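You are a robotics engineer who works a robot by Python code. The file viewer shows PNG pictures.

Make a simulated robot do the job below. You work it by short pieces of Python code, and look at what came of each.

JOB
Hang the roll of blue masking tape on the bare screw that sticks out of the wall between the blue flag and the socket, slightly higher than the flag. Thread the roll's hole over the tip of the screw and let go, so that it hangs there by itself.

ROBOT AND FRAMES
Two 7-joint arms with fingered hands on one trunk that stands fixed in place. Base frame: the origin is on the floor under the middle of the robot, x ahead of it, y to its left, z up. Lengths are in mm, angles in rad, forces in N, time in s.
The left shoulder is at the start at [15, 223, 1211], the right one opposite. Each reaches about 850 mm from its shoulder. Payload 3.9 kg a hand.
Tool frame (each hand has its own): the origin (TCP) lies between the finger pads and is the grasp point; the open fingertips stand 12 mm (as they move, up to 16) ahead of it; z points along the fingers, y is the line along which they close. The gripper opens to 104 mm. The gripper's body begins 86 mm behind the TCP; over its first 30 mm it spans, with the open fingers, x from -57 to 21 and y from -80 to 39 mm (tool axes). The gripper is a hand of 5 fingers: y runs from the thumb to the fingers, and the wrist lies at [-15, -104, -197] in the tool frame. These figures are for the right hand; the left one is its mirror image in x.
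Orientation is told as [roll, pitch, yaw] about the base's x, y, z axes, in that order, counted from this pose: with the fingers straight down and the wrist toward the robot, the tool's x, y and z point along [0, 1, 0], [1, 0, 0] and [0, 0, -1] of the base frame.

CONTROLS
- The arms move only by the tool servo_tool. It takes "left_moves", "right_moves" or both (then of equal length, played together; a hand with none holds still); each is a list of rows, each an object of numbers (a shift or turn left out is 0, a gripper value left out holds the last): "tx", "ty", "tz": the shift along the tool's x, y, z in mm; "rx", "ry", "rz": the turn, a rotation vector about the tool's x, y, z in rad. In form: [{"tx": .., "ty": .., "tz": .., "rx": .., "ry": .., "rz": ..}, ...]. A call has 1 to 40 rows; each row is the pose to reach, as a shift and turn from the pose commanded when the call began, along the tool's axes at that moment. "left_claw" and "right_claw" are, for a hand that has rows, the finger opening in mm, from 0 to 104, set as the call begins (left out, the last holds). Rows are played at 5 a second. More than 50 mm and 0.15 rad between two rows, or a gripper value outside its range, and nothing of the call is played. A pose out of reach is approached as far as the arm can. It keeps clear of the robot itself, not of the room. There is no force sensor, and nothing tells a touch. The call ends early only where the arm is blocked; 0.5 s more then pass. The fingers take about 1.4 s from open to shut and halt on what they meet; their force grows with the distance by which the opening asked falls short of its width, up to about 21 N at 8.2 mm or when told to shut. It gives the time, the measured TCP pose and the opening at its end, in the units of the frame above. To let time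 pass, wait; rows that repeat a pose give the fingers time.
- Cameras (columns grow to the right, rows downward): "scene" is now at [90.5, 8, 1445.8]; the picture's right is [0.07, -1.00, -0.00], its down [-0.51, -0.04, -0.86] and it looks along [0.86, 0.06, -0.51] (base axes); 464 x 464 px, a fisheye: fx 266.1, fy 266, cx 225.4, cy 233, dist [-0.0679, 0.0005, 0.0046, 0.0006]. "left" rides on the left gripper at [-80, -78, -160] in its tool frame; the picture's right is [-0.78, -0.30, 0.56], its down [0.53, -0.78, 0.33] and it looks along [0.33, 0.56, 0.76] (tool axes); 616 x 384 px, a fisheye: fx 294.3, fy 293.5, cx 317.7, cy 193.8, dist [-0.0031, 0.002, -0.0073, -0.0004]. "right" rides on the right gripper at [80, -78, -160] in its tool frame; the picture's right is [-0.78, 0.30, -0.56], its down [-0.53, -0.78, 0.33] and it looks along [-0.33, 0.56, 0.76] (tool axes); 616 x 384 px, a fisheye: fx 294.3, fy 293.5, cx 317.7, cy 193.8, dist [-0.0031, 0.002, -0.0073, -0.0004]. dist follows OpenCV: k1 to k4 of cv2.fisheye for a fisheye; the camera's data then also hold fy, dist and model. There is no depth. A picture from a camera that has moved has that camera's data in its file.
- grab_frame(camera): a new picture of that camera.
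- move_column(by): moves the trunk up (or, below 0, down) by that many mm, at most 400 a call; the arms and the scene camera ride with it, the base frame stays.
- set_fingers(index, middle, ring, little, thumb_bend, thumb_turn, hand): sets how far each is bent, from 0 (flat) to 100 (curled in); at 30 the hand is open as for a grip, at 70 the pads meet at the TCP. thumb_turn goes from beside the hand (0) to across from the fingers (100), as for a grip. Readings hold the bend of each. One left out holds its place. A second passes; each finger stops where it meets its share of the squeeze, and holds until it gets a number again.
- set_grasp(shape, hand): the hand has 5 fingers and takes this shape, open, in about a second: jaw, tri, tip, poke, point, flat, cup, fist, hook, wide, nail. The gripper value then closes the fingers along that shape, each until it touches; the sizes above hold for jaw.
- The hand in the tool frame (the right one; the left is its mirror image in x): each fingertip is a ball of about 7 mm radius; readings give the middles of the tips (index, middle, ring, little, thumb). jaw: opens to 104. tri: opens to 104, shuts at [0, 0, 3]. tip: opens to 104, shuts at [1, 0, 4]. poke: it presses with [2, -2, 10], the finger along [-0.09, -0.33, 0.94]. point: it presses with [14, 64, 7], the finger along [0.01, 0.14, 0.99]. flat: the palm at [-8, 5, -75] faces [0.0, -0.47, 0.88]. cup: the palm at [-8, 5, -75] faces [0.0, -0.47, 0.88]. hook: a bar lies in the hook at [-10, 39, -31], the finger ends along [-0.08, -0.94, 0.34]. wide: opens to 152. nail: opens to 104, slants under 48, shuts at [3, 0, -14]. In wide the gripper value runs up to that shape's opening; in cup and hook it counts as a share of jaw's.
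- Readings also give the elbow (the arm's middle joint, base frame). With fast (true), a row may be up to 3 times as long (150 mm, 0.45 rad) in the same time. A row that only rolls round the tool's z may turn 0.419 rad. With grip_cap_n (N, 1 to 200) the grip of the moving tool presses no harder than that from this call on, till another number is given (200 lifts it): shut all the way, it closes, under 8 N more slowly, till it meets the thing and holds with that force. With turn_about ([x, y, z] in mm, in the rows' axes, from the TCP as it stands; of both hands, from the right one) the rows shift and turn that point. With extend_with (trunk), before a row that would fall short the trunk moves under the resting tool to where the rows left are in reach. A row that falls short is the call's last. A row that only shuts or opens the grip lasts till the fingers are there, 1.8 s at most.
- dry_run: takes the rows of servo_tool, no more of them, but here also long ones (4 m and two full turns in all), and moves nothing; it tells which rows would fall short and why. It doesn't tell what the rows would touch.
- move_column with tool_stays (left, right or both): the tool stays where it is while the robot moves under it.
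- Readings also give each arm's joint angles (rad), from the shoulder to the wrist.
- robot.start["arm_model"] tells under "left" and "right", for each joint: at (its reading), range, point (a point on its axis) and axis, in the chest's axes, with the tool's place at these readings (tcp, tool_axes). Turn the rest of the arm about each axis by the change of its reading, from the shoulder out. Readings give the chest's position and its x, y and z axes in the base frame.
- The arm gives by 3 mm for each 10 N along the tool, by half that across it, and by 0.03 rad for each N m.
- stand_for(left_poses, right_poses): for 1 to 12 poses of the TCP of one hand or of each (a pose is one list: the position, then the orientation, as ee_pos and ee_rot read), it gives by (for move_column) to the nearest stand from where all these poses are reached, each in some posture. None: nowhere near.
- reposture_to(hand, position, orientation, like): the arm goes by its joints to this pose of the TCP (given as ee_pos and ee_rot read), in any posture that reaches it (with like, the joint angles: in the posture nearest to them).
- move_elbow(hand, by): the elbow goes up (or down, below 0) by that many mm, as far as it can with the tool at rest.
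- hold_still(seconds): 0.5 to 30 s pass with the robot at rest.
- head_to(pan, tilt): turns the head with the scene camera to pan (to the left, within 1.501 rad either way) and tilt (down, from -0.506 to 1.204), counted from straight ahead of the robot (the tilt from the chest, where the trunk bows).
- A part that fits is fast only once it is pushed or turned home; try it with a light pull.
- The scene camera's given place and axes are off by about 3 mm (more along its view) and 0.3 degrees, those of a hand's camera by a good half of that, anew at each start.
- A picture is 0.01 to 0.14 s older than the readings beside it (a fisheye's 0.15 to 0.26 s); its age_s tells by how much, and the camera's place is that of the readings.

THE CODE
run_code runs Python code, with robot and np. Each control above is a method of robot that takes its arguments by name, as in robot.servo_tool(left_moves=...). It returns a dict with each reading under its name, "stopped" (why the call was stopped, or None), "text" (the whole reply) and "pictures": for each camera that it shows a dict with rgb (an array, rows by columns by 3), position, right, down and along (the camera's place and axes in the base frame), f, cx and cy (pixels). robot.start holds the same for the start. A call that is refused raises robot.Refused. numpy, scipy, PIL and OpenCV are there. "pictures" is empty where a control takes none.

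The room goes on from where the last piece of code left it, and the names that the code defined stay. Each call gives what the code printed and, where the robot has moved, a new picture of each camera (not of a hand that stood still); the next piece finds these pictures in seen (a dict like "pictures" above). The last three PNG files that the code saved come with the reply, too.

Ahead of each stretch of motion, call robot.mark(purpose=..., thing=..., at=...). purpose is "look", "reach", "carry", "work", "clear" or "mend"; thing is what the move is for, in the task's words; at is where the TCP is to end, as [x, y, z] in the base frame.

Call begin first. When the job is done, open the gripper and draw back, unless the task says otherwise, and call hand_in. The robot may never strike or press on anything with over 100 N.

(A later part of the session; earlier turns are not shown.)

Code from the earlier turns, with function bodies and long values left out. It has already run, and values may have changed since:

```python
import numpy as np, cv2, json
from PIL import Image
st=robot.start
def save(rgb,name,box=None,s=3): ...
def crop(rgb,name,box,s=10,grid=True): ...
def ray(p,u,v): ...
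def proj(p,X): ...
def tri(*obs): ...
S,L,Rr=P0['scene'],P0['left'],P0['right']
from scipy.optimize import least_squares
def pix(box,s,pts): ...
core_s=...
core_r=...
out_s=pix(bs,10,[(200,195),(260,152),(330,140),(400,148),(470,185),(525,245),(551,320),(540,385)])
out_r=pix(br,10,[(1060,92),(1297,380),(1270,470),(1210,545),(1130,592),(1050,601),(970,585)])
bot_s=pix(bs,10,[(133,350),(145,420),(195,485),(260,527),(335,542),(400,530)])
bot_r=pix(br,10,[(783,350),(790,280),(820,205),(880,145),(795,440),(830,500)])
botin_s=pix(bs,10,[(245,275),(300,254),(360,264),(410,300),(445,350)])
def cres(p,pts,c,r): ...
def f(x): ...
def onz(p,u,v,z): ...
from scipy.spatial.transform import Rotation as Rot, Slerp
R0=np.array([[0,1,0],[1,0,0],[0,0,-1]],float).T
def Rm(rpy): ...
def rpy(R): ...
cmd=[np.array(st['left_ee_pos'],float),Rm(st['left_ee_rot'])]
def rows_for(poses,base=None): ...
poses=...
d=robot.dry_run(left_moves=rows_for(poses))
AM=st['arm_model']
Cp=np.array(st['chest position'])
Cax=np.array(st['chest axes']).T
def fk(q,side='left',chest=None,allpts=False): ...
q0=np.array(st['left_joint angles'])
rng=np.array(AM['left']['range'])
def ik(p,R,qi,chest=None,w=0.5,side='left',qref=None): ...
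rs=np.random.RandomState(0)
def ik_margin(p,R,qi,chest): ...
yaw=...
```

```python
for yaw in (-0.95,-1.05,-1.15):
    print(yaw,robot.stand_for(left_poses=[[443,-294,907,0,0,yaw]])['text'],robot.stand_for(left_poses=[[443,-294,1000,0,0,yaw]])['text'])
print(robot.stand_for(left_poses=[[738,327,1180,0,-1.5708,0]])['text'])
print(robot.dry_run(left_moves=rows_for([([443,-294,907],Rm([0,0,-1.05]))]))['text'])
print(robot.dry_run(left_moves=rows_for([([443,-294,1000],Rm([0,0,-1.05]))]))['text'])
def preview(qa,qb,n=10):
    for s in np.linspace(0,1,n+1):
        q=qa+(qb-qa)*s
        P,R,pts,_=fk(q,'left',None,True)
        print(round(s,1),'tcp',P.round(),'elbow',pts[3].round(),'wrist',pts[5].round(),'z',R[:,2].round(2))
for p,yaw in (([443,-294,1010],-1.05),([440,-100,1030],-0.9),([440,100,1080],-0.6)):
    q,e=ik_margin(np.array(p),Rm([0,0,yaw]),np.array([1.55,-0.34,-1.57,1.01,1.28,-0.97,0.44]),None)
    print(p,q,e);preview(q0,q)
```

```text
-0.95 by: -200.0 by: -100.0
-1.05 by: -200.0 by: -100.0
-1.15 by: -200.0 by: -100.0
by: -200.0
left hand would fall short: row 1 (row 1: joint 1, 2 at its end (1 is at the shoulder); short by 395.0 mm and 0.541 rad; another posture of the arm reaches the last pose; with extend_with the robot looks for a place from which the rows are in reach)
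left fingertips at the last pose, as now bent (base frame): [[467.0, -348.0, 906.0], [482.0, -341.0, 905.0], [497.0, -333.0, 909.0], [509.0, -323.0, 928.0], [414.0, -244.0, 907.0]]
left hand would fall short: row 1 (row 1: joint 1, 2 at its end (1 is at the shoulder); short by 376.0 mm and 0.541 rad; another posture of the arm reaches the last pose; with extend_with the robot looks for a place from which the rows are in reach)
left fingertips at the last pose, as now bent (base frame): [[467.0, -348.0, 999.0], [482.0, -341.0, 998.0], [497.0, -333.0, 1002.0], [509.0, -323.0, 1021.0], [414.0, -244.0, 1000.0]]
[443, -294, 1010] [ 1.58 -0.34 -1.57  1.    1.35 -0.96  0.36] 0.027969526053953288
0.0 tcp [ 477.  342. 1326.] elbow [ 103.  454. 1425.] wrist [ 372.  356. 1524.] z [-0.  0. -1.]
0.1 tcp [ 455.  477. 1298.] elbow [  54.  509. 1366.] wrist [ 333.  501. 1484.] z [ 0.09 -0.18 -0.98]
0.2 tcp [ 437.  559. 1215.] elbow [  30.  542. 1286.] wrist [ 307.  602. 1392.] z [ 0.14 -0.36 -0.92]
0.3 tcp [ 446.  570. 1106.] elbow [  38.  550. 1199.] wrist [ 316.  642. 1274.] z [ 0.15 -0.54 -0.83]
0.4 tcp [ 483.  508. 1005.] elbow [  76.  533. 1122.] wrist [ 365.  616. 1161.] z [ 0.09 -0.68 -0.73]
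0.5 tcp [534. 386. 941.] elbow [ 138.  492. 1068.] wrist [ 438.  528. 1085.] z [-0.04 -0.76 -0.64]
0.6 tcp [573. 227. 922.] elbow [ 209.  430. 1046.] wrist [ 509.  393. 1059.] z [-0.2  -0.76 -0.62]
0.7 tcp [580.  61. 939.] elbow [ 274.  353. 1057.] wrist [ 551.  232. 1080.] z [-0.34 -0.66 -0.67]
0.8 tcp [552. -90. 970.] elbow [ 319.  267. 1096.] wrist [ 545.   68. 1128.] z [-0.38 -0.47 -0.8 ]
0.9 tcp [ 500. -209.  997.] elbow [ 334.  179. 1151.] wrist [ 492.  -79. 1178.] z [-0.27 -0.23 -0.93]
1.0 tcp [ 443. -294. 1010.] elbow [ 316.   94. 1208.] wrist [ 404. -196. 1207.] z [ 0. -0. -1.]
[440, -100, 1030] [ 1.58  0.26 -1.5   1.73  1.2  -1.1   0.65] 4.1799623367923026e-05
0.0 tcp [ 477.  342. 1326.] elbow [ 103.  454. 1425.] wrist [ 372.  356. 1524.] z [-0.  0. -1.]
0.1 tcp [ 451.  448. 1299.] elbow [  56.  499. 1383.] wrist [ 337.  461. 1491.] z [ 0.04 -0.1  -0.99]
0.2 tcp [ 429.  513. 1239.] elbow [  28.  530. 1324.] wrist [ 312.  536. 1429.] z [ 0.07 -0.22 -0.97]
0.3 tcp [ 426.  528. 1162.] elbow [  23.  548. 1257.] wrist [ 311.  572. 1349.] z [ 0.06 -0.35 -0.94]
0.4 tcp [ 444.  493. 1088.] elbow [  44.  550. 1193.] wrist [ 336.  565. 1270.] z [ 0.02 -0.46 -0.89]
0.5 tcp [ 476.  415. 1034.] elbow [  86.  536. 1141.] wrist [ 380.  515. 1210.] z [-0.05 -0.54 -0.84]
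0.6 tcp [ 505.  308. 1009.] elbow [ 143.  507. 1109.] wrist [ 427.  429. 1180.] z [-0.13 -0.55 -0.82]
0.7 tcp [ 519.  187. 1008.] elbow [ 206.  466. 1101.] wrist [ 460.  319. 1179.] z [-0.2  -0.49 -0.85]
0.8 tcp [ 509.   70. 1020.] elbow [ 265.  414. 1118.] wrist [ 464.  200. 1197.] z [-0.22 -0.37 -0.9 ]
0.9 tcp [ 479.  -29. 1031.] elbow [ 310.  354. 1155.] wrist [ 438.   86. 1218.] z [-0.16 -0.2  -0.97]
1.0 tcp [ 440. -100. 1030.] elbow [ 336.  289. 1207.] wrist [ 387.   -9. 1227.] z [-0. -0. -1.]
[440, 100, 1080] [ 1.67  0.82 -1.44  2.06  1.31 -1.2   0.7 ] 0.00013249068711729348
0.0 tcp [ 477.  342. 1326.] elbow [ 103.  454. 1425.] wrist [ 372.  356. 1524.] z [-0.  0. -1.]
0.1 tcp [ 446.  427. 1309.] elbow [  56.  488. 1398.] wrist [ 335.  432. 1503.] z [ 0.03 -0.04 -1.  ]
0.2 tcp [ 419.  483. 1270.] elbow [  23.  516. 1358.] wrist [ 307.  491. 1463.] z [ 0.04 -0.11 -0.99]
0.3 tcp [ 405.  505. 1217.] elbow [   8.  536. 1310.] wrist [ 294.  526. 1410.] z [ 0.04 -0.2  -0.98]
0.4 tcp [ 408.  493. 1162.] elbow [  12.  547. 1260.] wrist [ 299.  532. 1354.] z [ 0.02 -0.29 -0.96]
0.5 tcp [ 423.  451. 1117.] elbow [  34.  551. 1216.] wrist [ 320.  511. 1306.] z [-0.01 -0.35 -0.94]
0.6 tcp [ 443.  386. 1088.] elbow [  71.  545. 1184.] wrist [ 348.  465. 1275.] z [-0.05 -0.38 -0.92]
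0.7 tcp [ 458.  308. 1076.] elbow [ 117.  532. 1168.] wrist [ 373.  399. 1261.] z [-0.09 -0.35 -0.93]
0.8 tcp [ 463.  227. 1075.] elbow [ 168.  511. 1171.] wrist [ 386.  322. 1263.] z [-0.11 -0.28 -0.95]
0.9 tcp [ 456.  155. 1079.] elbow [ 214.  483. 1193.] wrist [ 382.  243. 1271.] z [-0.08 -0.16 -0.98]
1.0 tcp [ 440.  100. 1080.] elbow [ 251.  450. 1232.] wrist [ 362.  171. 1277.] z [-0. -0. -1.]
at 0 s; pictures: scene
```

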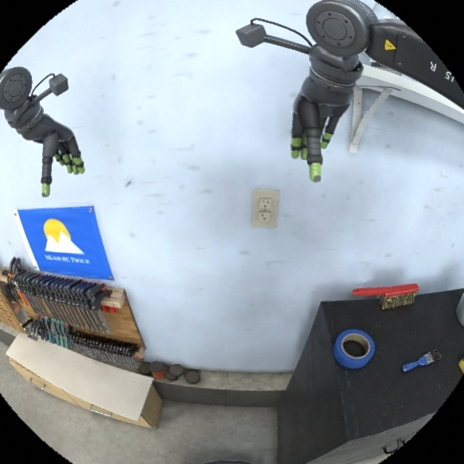

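```python
tgt=np.array([438,-130,1020.]);yaw=-0.95
ql,e=ik_margin(tgt,Rm([0,0,yaw]),np.array([1.55,0.2,-1.57,1.6,1.28,-0.97,0.44]),None)
print(ql,e)
robot.mark(purpose="reach",thing="roll of blue masking tape",at=[443,-294,907])
try:
    r=robot.reposture_to(hand='left',position=tgt.tolist(),orientation=[0,0,yaw],like=ql.tolist())
    print(r['text']);cmd=[tgt.copy(),Rm([0,0,yaw])]
except robot.Refused as ex:
    print('refused',ex)
```

```text
[ 1.55  0.18 -1.51  1.66  1.19 -1.08  0.6 ] 5.1995651922956834e-05
time_s: 5.6
left_ee_pos: [438.7, -131.0, 1019.8]
left_ee_rot: [-0.002, 0.0, -0.95]
left_finger_gap: 103.8
left_shape: jaw
left_bend: [30.0, 30.0, 30.0, 30.0, 30.0, 97.0]
left_fingertips: [[-6.5, 58.3, 3.4], [10.6, 58.9, 3.4], [27.5, 59.6, 0.3], [43.5, 56.8, -18.9], [-0.3, -58.9, 2.0]]
left_joint angles: [1.559, 0.183, -1.503, 1.667, 1.194, -1.084, 0.611]
left_elbow: [340.7, 263.0, 1197.7]
right_ee_pos: [471.9, -84.4, 1350.7]
right_ee_rot: [0.0, 0.003, 0.0]
right_finger_gap: 103.6
right_shape: jaw
right_bend: [30.0, 30.0, 30.0, 30.0, 30.0, 97.0]
right_fingertips: [[5.7, 58.5, 3.1], [-10.8, 58.8, 3.8], [-28.1, 58.8, 0.6], [-43.3, 56.5, -19.2], [-0.4, -59.1, 1.4]]
right_joint angles: [2.585, 0.387, -1.92, 1.414, -1.216, 1.424, -2.199]
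right_elbow: [188.9, -329.2, 1465.3]
trunk travel left (down, up): [-325.0, 66.0]
chest position: [-22.8, 0.0, 1208.6]
chest axes: [[0.9998, 0.0, -0.0202], [0.0, 1.0, 0.0006], [0.0202, -0.0006, 0.9998]]
head pan, tilt: [0.072, 0.518]
at 6 s; pictures: scene, left
```

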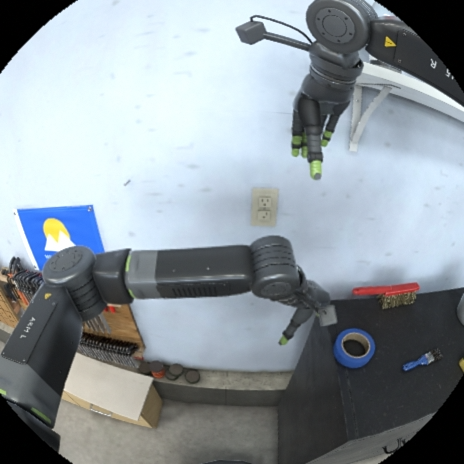

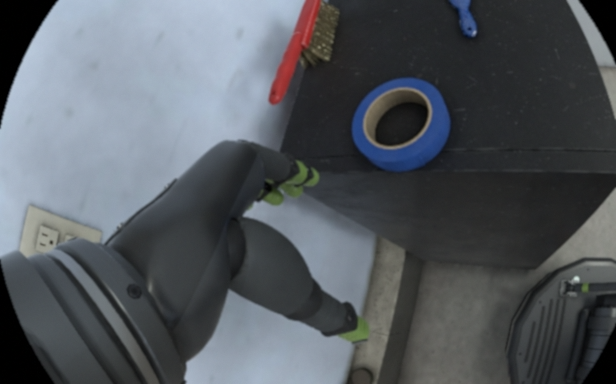

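```python
P1=dict(seen);L1=P1['left'];S1=P1['scene']
print({a:b for a,b in L1.items() if a!='rgb'});print({a:b for a,b in S1.items() if a!='rgb'})
def ringpts(c,r,ax=np.array([0,0,1.]),n=200):
    ax=np.array(ax,float);ax/=np.linalg.norm(ax);u=np.cross(ax,[0.3,0.9,0.1]);u/=np.linalg.norm(u);v=np.cross(ax,u)
    t=np.linspace(0,2*np.pi,n)
    return np.array(c)+r*(np.outer(np.cos(t),u)+np.outer(np.sin(t),v))
def overlay(p,box,s,curves,name=None,col=(255,255,0),dots=()):
    c=crop(p['rgb'],None,box,s)
    for X in curves:
        uv=(proj(p,X)-box[:2]+0.5)*s
        for q in uv[::2]: cv2.circle(c,(int(round(q[0])),int(round(q[1]))),1,col,-1)
    for X in dots:
        q=((proj(p,X)-box[:2]+0.5)*s)[0];cv2.circle(c,(int(round(q[0])),int(round(q[1]))),4,(255,0,0),1)
    if name: Image.fromarray(c).save(name)
    return c
c=np.array([443.1,-293.8,921.]);h=26.7
crop(L1['rgb'],'a.png',(340,65,460,185),8)
overlay(L1,(340,65,460,185),8,[ringpts(c,39),ringpts(c,57.3),ringpts(c-[0,0,h],39),ringpts(c-[0,0,h],57.3)],'b.png')
```

```text
{'position': array([ 327.4, -115.2, 1182. ]), 'right': array([-0.8 , -0.21, -0.56]), 'down': array([-0.02,  0.94, -0.34]), 'along': array([ 0.59, -0.26, -0.76]), 'f': 294.3, 'cx': 317.7, 'cy': 193.8, 'fy': 293.5, 'dist': array([-0.  ,  0.  , -0.01, -0.  ]), 'model': 'fisheye', 'age_s': 0.241}
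{'position': array([  92.3,    5.5, 1442.8]), 'right': array([ 0.07, -1.  , -0.  ]), 'down': array([-0.51, -0.03, -0.86]), 'along': array([ 0.86,  0.06, -0.51]), 'f': 266.1, 'cx': 225.4, 'cy': 233.0, 'fy': 266.0, 'dist': array([-0.07,  0.  ,  0.  ,  0.  ]), 'model': 'fisheye', 'age_s': 0.245}
at 6 s; pictures: a.png, b.png
```

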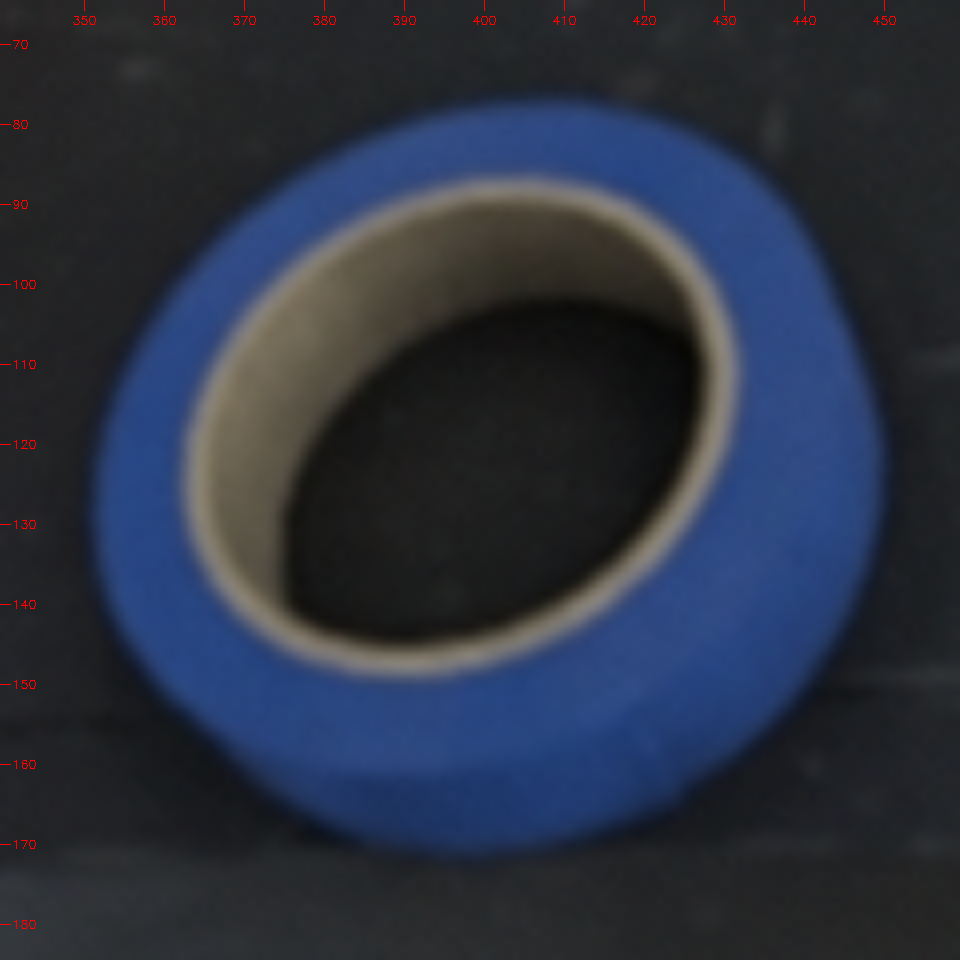

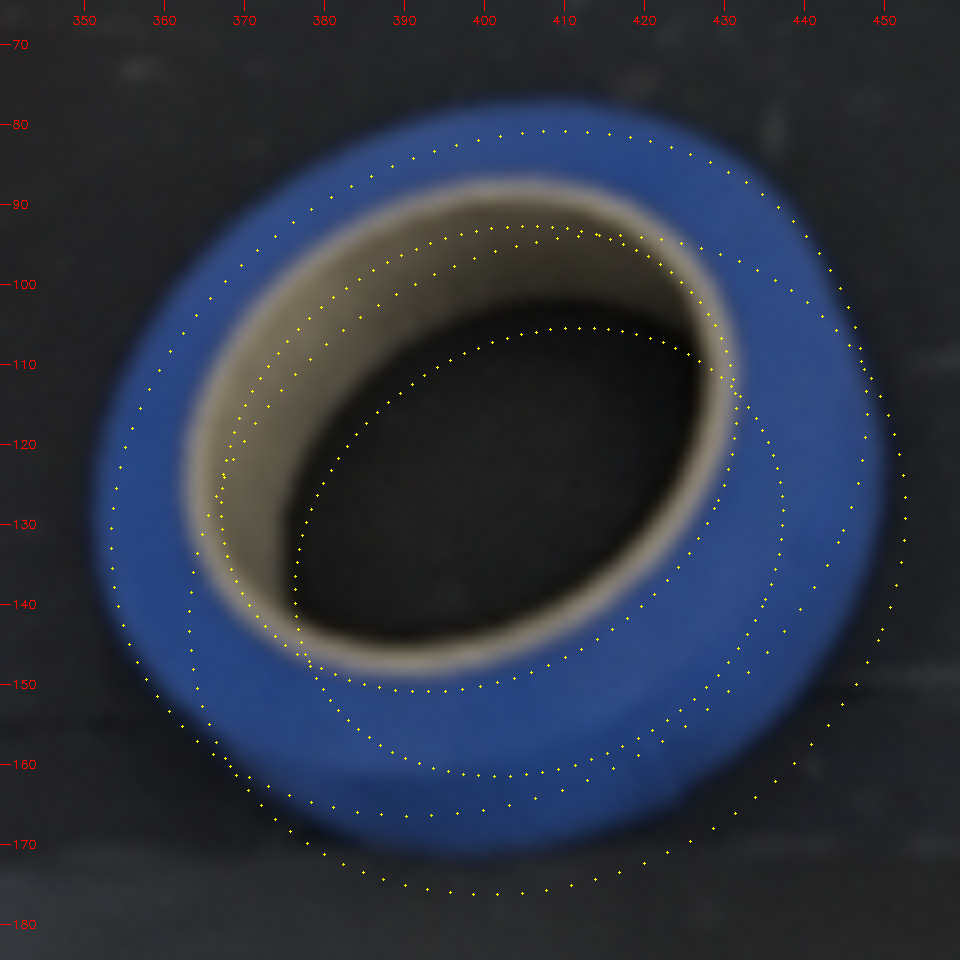

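```python
bl=(340,65)
core_l=pix(bl,8,[(195,480),(215,385),(270,300),(350,232),(440,196),(520,187),(600,200),(670,240),(712,305),(724,380),(705,465),(655,550),(580,615),(490,654),(400,663),(320,648),(250,605),(210,545)])
out_l=pix(bl,8,[(93,510),(108,400),(160,300),(240,210),(340,145),(450,107),(560,98),(660,117),(750,165),(800,220),(110,605),(165,685),(400,774)])
bot_l=pix(bl,8,[(886,470),(865,590),(800,700),(700,785),(590,838),(470,856),(360,842)])
botin_l=pix(bl,8,[(285,560),(300,470),(360,385),(450,322),(550,298),(640,310),(685,330)])
def pert(p,d):
    q=dict(p);Rr_=Rot.from_rotvec(d[3:]).as_matrix()
    q['position']=np.array(p['position'])+d[:3]
    for k in('right','down','along'): q[k]=Rr_@np.array(p[k])
    return q
def f(x):
    c=x[:3];cb=c-np.array([0,0,x[5]])
    s=pert(S,x[6:12]*[1,1,1,1e-3,1e-3,1e-3]);rr=pert(Rr,x[12:18]*[1,1,1,1e-3,1e-3,1e-3]);l=pert(L1,x[18:24]*[1,1,1,1e-3,1e-3,1e-3])
    res=cres(s,core_s,c,x[3])+cres(rr,core_r,c,x[3])+cres(s,out_s,c,x[4])+cres(rr,out_r,c,x[4])+cres(s,bot_s,cb,x[4])+cres(rr,bot_r,cb,x[4])+cres(s,botin_s,cb,x[3]-1.5)
    res+=cres(l,core_l,c,x[3])+cres(l,out_l,c,x[4])+cres(l,bot_l,cb,x[4])+cres(l,botin_l,cb,x[3]-1.5)
    return np.r_[np.array(res)/0.5,x[6:9]/2.5,x[9:12]/4,x[12:15]/1.5,x[15:18]/3,x[18:21]/1.5,x[21:24]/3]
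rf=least_squares(f,np.r_[444,-294,921,40,57,28,np.zeros(18)],diff_step=None,x_scale=1.0);print(rf.x.round(1),np.sqrt((rf.fun**2).mean()))
J=rf.jac;print(np.sqrt(np.diag(np.linalg.inv(J.T@J)))[:6])
x=rf.x;c=x[:3];h=x[5]
l=pert(L1,x[18:24]*[1,1,1,1e-3,1e-3,1e-3])
overlay(l,(340,65,460,185),8,[ringpts(c,x[3]),ringpts(c,x[4]),ringpts(c-[0,0,h],x[3]-1.5),ringpts(c-[0,0,h],x[4])],'b.png')
```

```text
[ 443.4 -294.6  924.6   40.    56.8   27.     0.8    0.1    0.7   -0.9   -1.5    0.7    0.1   -1.2    0.3   -3.    -0.8   -0.1   -0.4    1.2   -0.6    3.7
    2.     0.3] 0.5559141647235298
[1.72 2.25 3.28 0.37 0.51 0.52]
at 6 s; pictures: b.png
```

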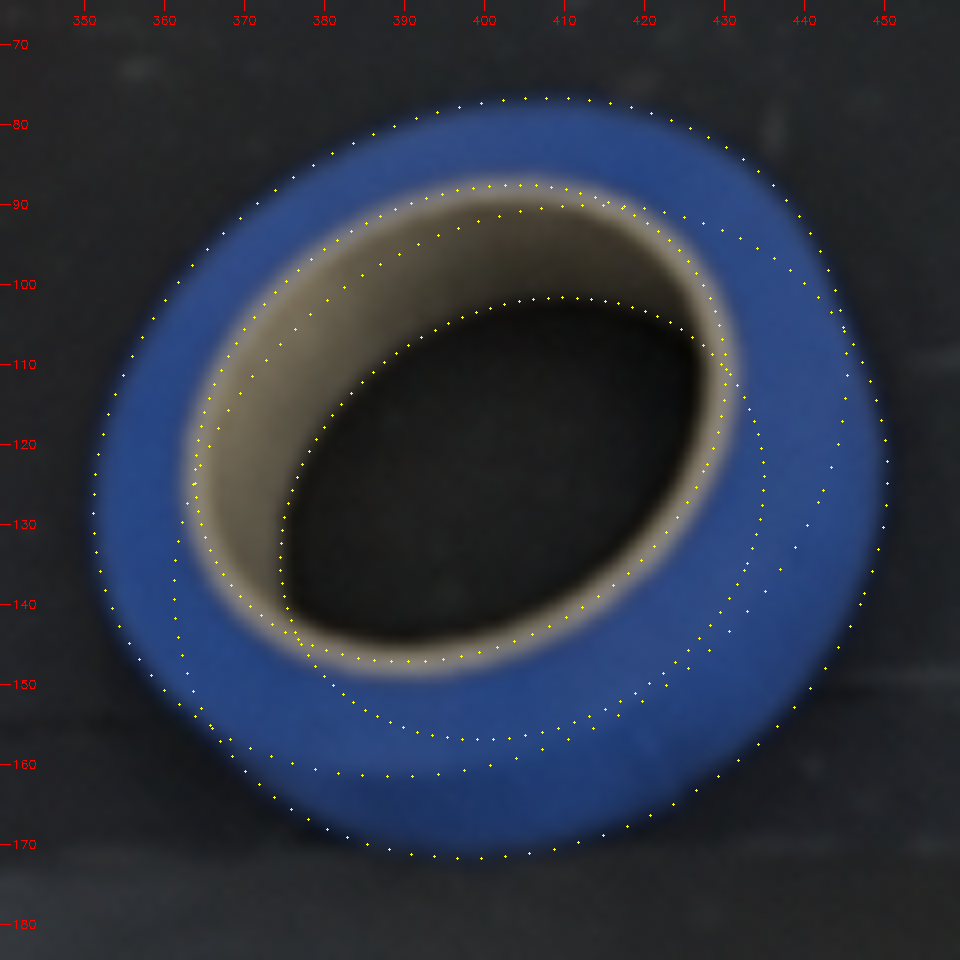

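```python
r=robot.set_grasp(shape='wide',hand='left');print(r['text'])
ringc=np.array([443.4,-294.6,924.6])
def path(keys,step=40,astep=0.12,ease=True,n=None):
    """smooth path through key poses (first = start); returns list of poses without the start"""
    from scipy.interpolate import CubicSpline, PchipInterpolator
    ps=np.array([k[0] for k in keys],float);Rs=Rot.from_matrix([k[1] for k in keys])
    d=[max(np.linalg.norm(ps[i+1]-ps[i])/step,(Rs[i].inv()*Rs[i+1]).magnitude()/astep,1e-3) for i in range(len(ps)-1)]
    u=np.r_[0,np.cumsum(d)]
    sp=PchipInterpolator(u,ps) if len(ps)>2 else (lambda t: ps[0]+(ps[1]-ps[0])*t/u[-1])
    sl=Slerp(u,Rs)
    N=n or int(np.ceil(u[-1]*(1.35 if ease else 1)))
    s=np.arange(1,N+1)/N
    if ease: s=0.45*s+0.55*(3*s**2-2*s**3)
    return [(np.array(sp(min(t,1)*u[-1])),sl(min(t,1)*u[-1]).as_matrix()) for t in s]
for yaw in (-0.95,-1.05,-1.15):
    Rg=Rm([0,0,yaw]);pg=ringc-Rg[:,0]*4;pg[2]=910
    ps=path([tuple(cmd),(pg+[0,25,80],Rg),(pg+[0,0,45],Rg),(pg,Rg)])
    print(yaw,len(ps),robot.dry_run(left_moves=rows_for(ps))['text'])
```

```text
time_s: 6.5
left_ee_pos: [438.8, -130.9, 1019.9]
left_ee_rot: [-0.002, 0.0, -0.95]
left_finger_gap: 149.4
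left_shape: wide
left_bend: [15.0, 18.0, 14.0, 2.0, 0.0, 100.0]
left_fingertips: [[-6.0, 81.6, -13.4], [11.1, 79.9, -11.6], [27.2, 83.2, -14.8], [45.1, 75.9, -34.8], [-0.2, -82.9, -14.9]]
left_joint angles: [1.559, 0.183, -1.503, 1.667, 1.194, -1.084, 0.611]
left_elbow: [340.7, 263.0, 1197.7]
right_ee_pos: [471.9, -84.5, 1350.8]
right_ee_rot: [0.0, 0.003, 0.0]
right_finger_gap: 103.6
right_shape: jaw
right_bend: [30.0, 30.0, 30.0, 30.0, 30.0, 97.0]
right_fingertips: [[5.7, 58.5, 3.1], [-10.8, 58.8, 3.8], [-28.1, 58.8, 0.6], [-43.3, 56.5, -19.2], [-0.4, -59.1, 1.4]]
right_joint angles: [2.585, 0.387, -1.92, 1.414, -1.216, 1.424, -2.199]
right_elbow: [188.9, -329.2, 1465.3]
trunk travel left (down, up): [-325.0, 66.0]
chest position: [-22.8, 0.0, 1208.6]
chest axes: [[0.9998, 0.0, -0.0202], [0.0, 1.0, 0.0007], [0.0202, -0.0007, 0.9998]]
head pan, tilt: [0.072, 0.518]
-0.95 8 every row is in reach
left fingertips at the last pose, as now bent (base frame): [[482.0, -366.0, 923.0], [496.0, -356.0, 921.0], [511.0, -347.0, 925.0], [520.0, -332.0, 945.0], [392.0, -229.0, 925.0]]
-1.05 8 every row is in reach
left fingertips at the last pose, as now bent (base frame): [[475.0, -370.0, 923.0], [489.0, -360.0, 921.0], [505.0, -354.0, 925.0], [516.0, -339.0, 945.0], [399.0, -225.0, 925.0]]
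-1.15 8 every row is in reach
left fingertips at the last pose, as now bent (base frame): [[467.0, -373.0, 923.0], [482.0, -365.0, 921.0], [499.0, -360.0, 925.0], [511.0, -346.0, 945.0], [406.0, -220.0, 925.0]]
at 7 s; pictures: scene, left
```

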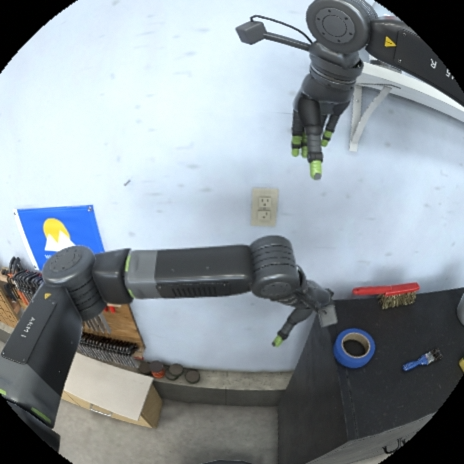

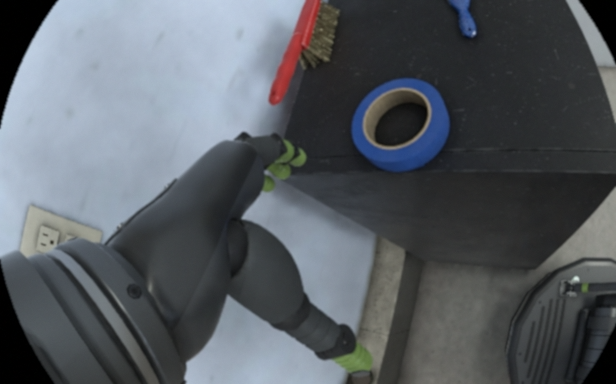

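```python
def go(ps,**kw):
    global cmd
    r=robot.servo_tool(left_moves=rows_for(ps),**kw)
    cmd=[np.array(ps[-1][0],float),ps[-1][1]]
    print('stopped',r['stopped'])
    for k in ('time_s','left_ee_pos','left_ee_rot','left_finger_gap','left_bend','left_fingertips','left_joint angles','left_elbow','chest position'): print(k,r[k])
    extra=[l for l in r['text'].split('\n') if not l.startswith(('time_s','left_','right_','trunk','chest','head'))]
    print(extra,'cmd',cmd[0],rpy(cmd[1]))
    return r
yaw=-1.05
Rg=Rm([0,0,yaw]);pg=ringc-Rg[:,0]*4;pg[2]=910
ps=path([tuple(cmd),(pg+[0,35,80],Rg),(pg+[0,0,42],Rg)],step=30)
for p,R in ps: print(p,rpy(R))
robot.mark(purpose="reach",thing="roll of blue masking tape",at=pg.round().tolist())
r=go(ps,left_claw=140)
```

```text
[ 438.31 -145.01 1019.65] [ 0.    0.   -0.96]
[ 438.73 -165.93 1017.94] [ 0.    0.   -0.97]
[ 439.17 -189.99 1014.12] [ 0.    0.   -0.99]
[ 439.56 -214.76 1008.  ] [ 0.    0.   -1.01]
[ 439.83 -238.33 1000.02] [ 0.    0.   -1.03]
[ 439.93 -259.28  991.09] [ 0.    0.   -1.05]
[ 439.93 -276.32  978.67] [ 0.    0.   -1.05]
[ 439.93 -288.72  963.36] [ 0.    0.   -1.05]
[ 439.93 -296.59  952.  ] [ 0.    0.   -1.05]
stopped None
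time_s 8.9
left_ee_pos [439.4, -296.6, 951.1]
left_ee_rot [0.001, 0.003, -1.048]
left_finger_gap 141.2
left_bend [19.0, 20.0, 17.0, 7.0, 0.0, 100.0]
left_fingertips [[-5.6, 76.6, -8.7], [11.4, 76.3, -7.3], [27.8, 77.6, -11.9], [44.0, 72.7, -31.6], [0.1, -76.9, -9.8]]
left_joint angles [1.436, -0.347, -1.574, 1.0, 1.197, -0.925, 0.382]
left_elbow [311.8, 93.2, 1164.1]
chest position [-23.1, -2.3, 1210.7]
["left joints allow a turn about the tool's z of: [0.349, -0.349]"] cmd [ 439.93 -296.59  952.  ] [ 0.    0.   -1.05]
at 9 s; pictures: scene, left
```

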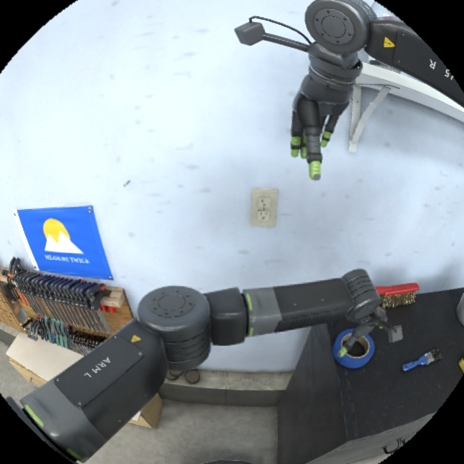

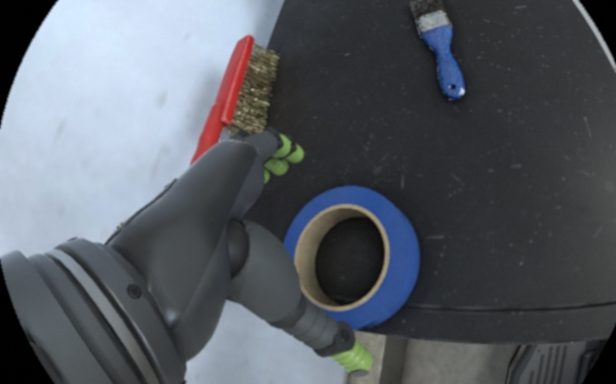

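```python
P2=dict(seen);L2=P2['left']
x=rf.x;c=x[:3];h=x[5]
def tips(r):
    R=Rm(r['left_ee_rot']);return np.array(r['left_fingertips'])@R.T+np.array(r['left_ee_pos'])
overlay(L2,(250,120,440,384),4.5,[ringpts(c,x[3]),ringpts(c,x[4]),ringpts(c-[0,0,h],x[3]-1.5),ringpts(c-[0,0,h],x[4])],'b.png',dots=tips(r))
crop(L2['rgb'],'a.png',(275,175,430,340),6)
```

```text
at 9 s; pictures: b.png, a.png
```

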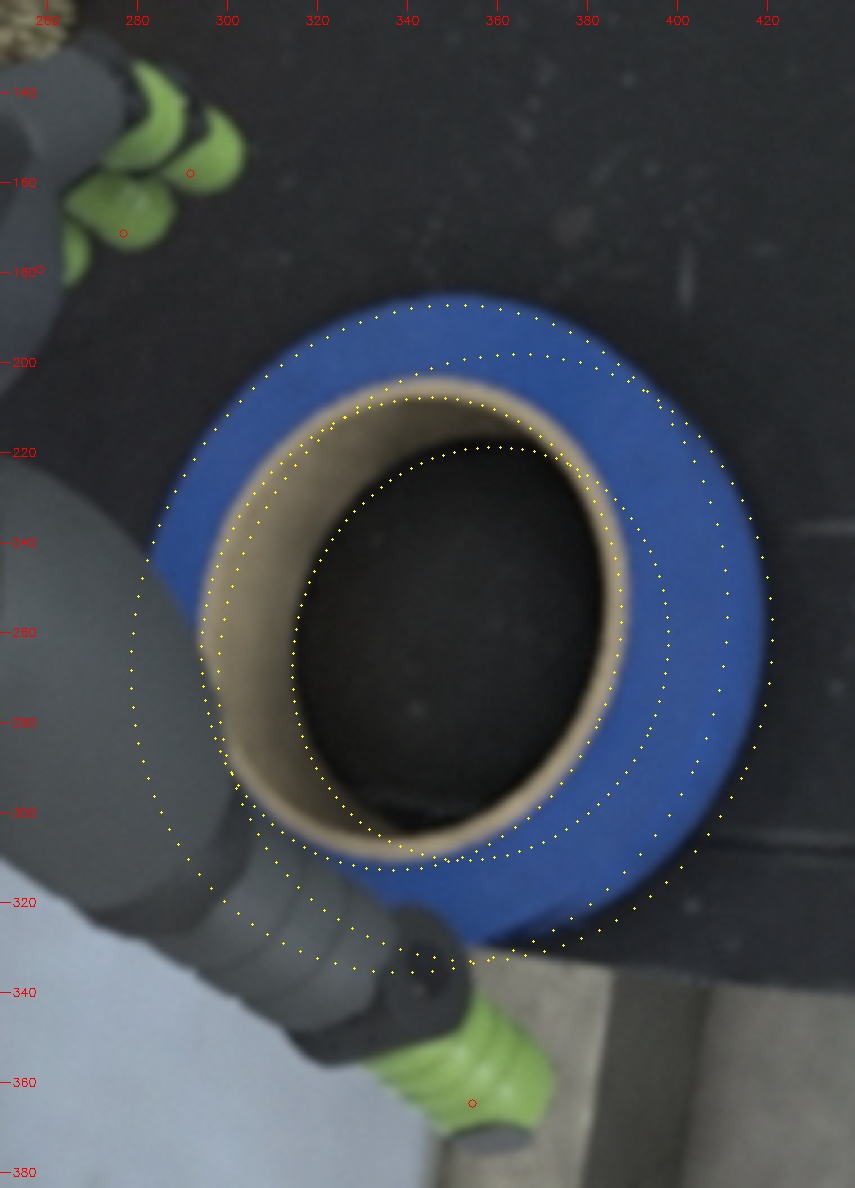

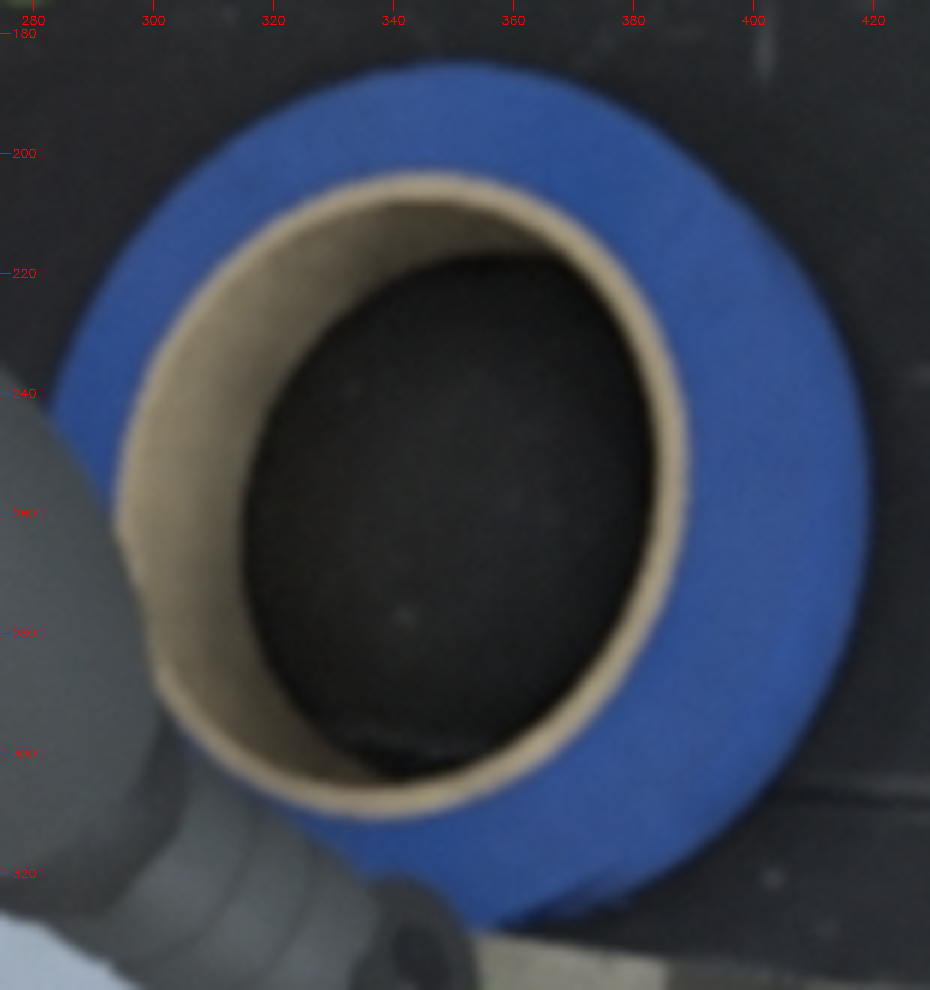

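```python
b2=(275,175)
core_2=pix(b2,6,[(124,510),(150,390),(210,285),(300,215),(420,185),(520,205),(605,275),(655,370),(672,470),(655,580),(600,685),(510,765),(385,802),(290,787),(210,737)])
out_2=pix(b2,6,[(55,395),(100,285),(190,175),(310,97),(450,62),(570,82),(660,135)])
bot_2=pix(b2,6,[(800,270),(850,380),(871,500),(855,630),(795,760),(710,850),(640,895)])
botin_2=pix(b2,6,[(243,540),(262,430),(320,330),(400,272),(490,252),(255,630),(300,720)])
def pertc(p,d):
    A=np.stack([p['right'],p['down'],p['along']],1)
    return pert(p,np.r_[A@d[:3],A@d[3:]])
sc=np.array([1,1,1,1e-3,1e-3,1e-3])
def f(x):
    c=x[:3];cb=c-np.array([0,0,x[5]])
    s=pertc(S,x[6:12]*sc);rr=pertc(Rr,x[12:18]*sc);l=pertc(L1,(x[18:24]+x[24:30])*sc);l2=pertc(L2,(x[18:24]+x[30:36])*sc)
    res=cres(s,core_s,c,x[3])+cres(rr,core_r,c,x[3])+cres(s,out_s,c,x[4])+cres(rr,out_r,c,x[4])+cres(s,bot_s,cb,x[4])+cres(rr,bot_r,cb,x[4])+cres(s,botin_s,cb,x[3]-1.5)
    res+=cres(l,core_l,c,x[3])+cres(l,out_l,c,x[4])+cres(l,bot_l,cb,x[4])+cres(l,botin_l,cb,x[3]-1.5)
    res+=cres(l2,core_2,c,x[3])+cres(l2,out_2,c,x[4])+cres(l2,bot_2,cb,x[4])+cres(l2,botin_2,cb,x[3]-1.5)
    w=np.array([.6,.6,.6,2,2,2])
    return np.r_[np.array(res)/0.5,x[6:9]/2.5,x[9:12]/4,x[12:15]/1.5,x[15:18]/3,x[18:21]/1.5,x[21:24]/3,x[24:30]/w,x[30:36]/w]
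rf2=least_squares(f,np.r_[444,-294,924,40,57,27,np.zeros(30)]);print(rf2.x.round(1),np.sqrt((rf2.fun**2).mean()))
J=rf2.jac;print(np.sqrt(np.diag(np.linalg.inv(J.T@J)))[:6])
x=rf2.x;c=x[:3];h=x[5]
overlay(pertc(L2,(x[18:24]+x[30:36])*sc),(250,120,440,384),4.5,[ringpts(c,x[3]),ringpts(c,x[4]),ringpts(c-[0,0,h],x[3]-1.5),ringpts(c-[0,0,h],x[4])],'b.png',dots=tips(r))
print('ring in tool',Rm(r['left_ee_rot']).T@(c-np.array(r['left_ee_pos'])))
```

```text
[ 445.1 -295.9  920.5   40.2   57.4   26.9   -0.5   -0.7   -0.     0.9   -0.4   -0.7    1.1   -0.1    0.3    1.     2.7   -1.1    0.8    0.7   -0.    -5.
    0.6    1.9    0.1    0.3    0.5   -2.4    0.4    0.7    0.1   -0.2   -0.5    0.2   -0.2    0.1] 0.6612579761898312
[1.48 1.54 2.03 0.22 0.3  0.35]
ring in tool [ 5.24  2.3  30.64]
at 9 s; pictures: b.png
```

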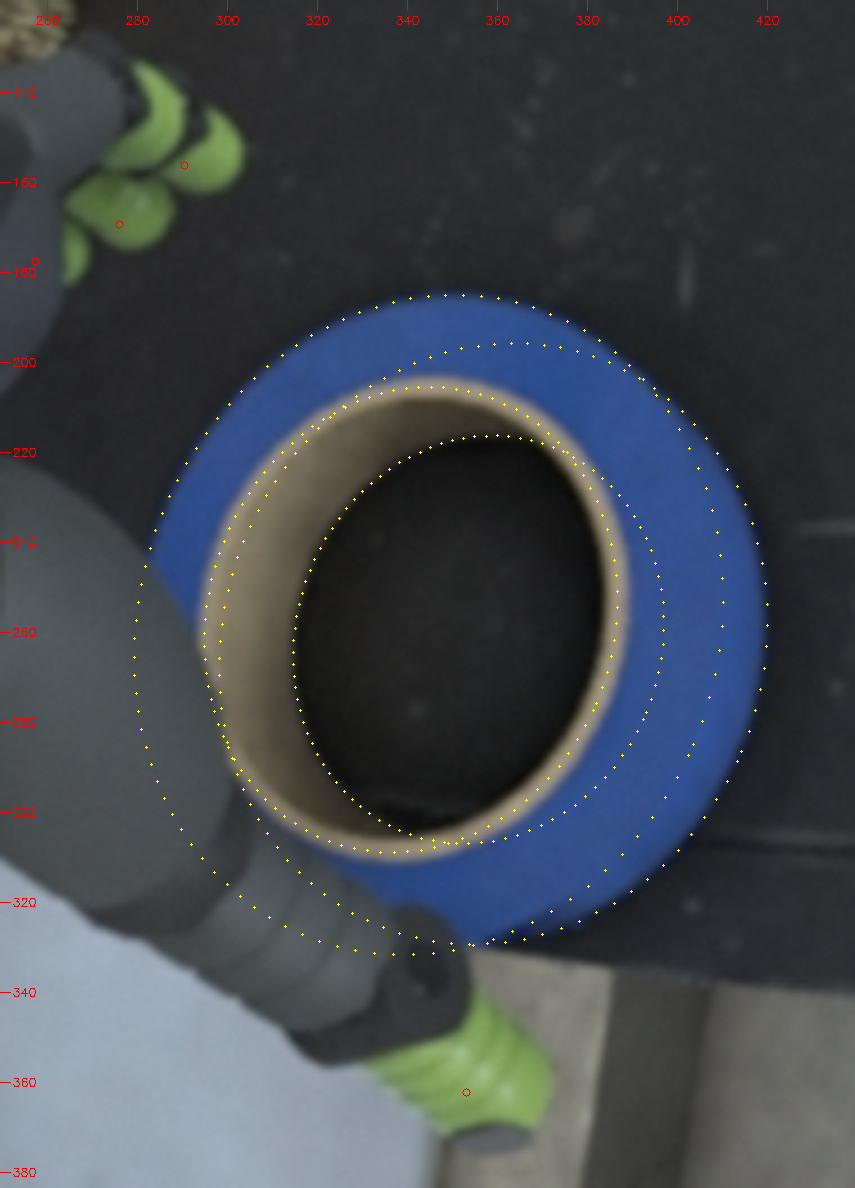

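```python
pg=np.array([441.7,-298.1,906.5])
robot.mark(purpose="reach",thing="roll of blue masking tape",at=pg.round().tolist())
ps=path([tuple(cmd),(pg,Rg)],n=4)
r=go(ps)
r=go([(pg,Rg)],left_claw=95)
```

```text
stopped None
time_s 10.1
left_ee_pos [441.1, -300.3, 906.8]
left_ee_rot [0.001, 0.005, -1.048]
left_finger_gap 141.2
left_bend [19.0, 20.0, 17.0, 7.0, 0.0, 100.0]
left_fingertips [[-5.6, 76.6, -8.7], [11.4, 76.3, -7.3], [27.8, 77.6, -11.9], [44.0, 72.7, -31.6], [0.1, -76.9, -9.8]]
left_joint angles [1.349, -0.375, -1.611, 0.92, 1.155, -0.859, 0.347]
left_elbow [302.2, 84.0, 1137.4]
chest position [-23.1, -2.3, 1210.6]
["left joints allow a turn about the tool's z of: [0.349, -0.349]"] cmd [ 441.7 -298.1  906.5] [ 0.    0.   -1.05]
stopped None
time_s 11.5
left_ee_pos [441.4, -301.5, 909.7]
left_ee_rot [0.002, -0.005, -1.047]
left_finger_gap 119.0
left_bend [28.0, 27.0, 32.0, 36.0, 12.0, 100.0]
left_fingertips [[-6.2, 60.5, 2.3], [11.1, 63.1, 0.9], [26.5, 56.4, 0.9], [42.1, 51.0, -15.8], [-0.1, -67.6, -3.3]]
left_joint angles [1.351, -0.372, -1.611, 0.927, 1.148, -0.853, 0.354]
left_elbow [302.2, 84.0, 1137.4]
chest position [-24.3, -1.3, 1210.4]
["left joints allow a turn about the tool's z of: [0.349, -0.349]"] cmd [ 441.7 -298.1  906.5] [ 0.    0.   -1.05]
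at 11 s; pictures: scene, left
```

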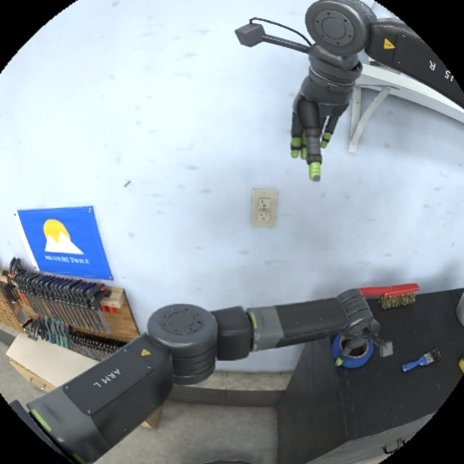

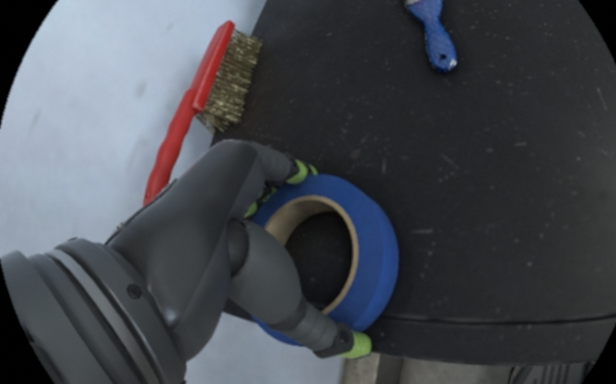

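```python
P3=dict(seen);L3=P3['left'];r3=r
x=rf2.x;c=x[:3];h=x[5]
overlay(pertc(L3,(x[18:24])*sc),(220,140,420,384),4.5,[ringpts(c,x[3]),ringpts(c,x[4]),ringpts(c-[0,0,h],x[3]-1.5),ringpts(c-[0,0,h],x[4])],'b.png',dots=tips(r))
crop(P3['scene']['rgb'],'a.png',(315,300,400,385),10)
print(tips(r), np.linalg.norm((tips(r)-c)[:,:2],axis=1))
```

```text
[[ 466.3  -357.    907.69]
 [ 482.58 -350.59  909.14]
 [ 492.56 -337.09  909.14]
 [ 503.3  -324.55  925.84]
 [ 407.49 -243.    912.66]] [64.69 66.33 62.87 64.9  64.88]
at 11 s; pictures: b.png, a.png
```

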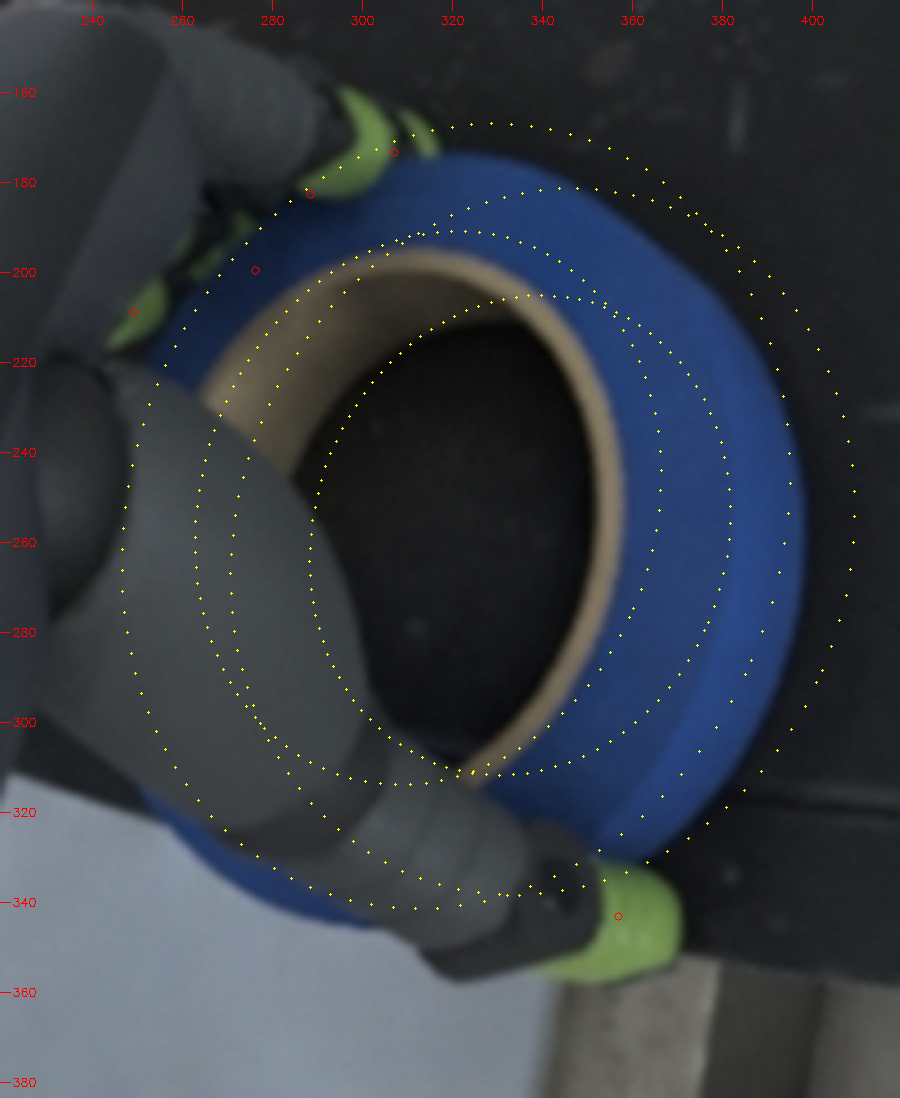

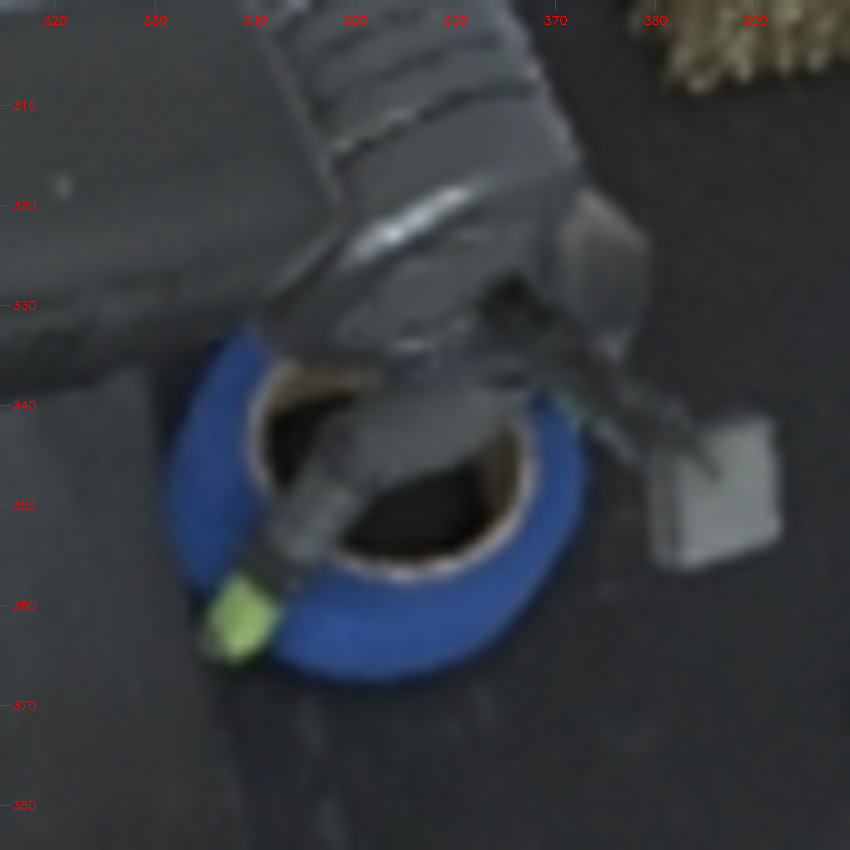

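```python
RC,RO,HH=40.2,57.4,26.9
CAL=rf2.x[18:24]*sc
def cres2(p,pts,c,r,ax):
    X=ringpts(c,r,ax,1501)[:-1];uv=proj(p,X);out=[]
    for q in pts:
        i=np.linalg.norm(uv-q,axis=1).argmin()
        tg=uv[(i+1)%1500]-uv[i-1];tg/=np.linalg.norm(tg);n=np.array([tg[1],-tg[0]])
        out.append((np.array(q)-uv[i])@n)
    return out
def fit_inhand(p,r,core,out,bot,botin,x0=(8,-3,-12,0,0)):
    R=Rm(r['left_ee_rot']);P=np.array(r['left_ee_pos']);pc=pertc(p,CAL)
    def geo(x):
        ax=R@np.array([x[3],x[4],1.]);ax/=np.linalg.norm(ax);c=P+R@x[:3];return c,ax
    def f(x):
        c,ax=geo(x);cb=c+ax*HH
        return np.array(cres2(pc,core,c,RC,ax)+cres2(pc,out,c,RO,ax)+cres2(pc,bot,cb,RO,ax)+cres2(pc,botin,cb,RC-1.5,ax))
    s=least_squares(f,np.array(x0,float),x_scale=[1,1,1,.02,.02])
    c,ax=geo(s.x);print('near-face centre in tool',s.x[:3],'axis tilt',s.x[3:],'rms',np.sqrt((s.fun**2).mean()),'base',c,ax)
    return s.x,c,ax,pc
def ringcurves(c,ax): return [ringpts(c,RC,ax),ringpts(c,RO,ax),ringpts(c+ax*HH,RC-1.5,ax),ringpts(c+ax*HH,RO,ax)]
b3=(220,140)
g,c3,ax3,pc=fit_inhand(L3,r3,
 pix(b3,4.5,[(260,325),(330,280),(410,258),(480,270),(540,310),(585,380),(607,470),(603,560),(575,650),(525,725),(470,775)]),
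 pix(b3,4.5,[(450,152),(530,165),(150,790),(200,850),(280,905),(370,927)]),
 pix(b3,4.5,[(720,305),(775,395),(803,500),(800,610),(765,715),(700,805)]),
 pix(b3,4.5,[(295,460),(350,385),(420,340),(500,322)]))
overlay(pc,(220,140,420,384),4.5,ringcurves(c3,ax3),'b.png',dots=tips(r3))
T=tips(r3)-c3;print('tips depth',T@ax3,'radius',np.linalg.norm(T-np.outer(T@ax3,ax3),axis=1))
```

```text
near-face centre in tool [ 14.06  -2.92 -10.5 ] axis tilt [0.01 0.01] rms 0.5313067353822956 base [ 452.07 -291.91  920.21] [ 0.01 -0.01 -1.  ]
tips depth [13.15 11.87 11.91 -4.74  6.64] radius [66.51 66.   60.51 60.82 66.27]
at 11 s; pictures: b.png
```

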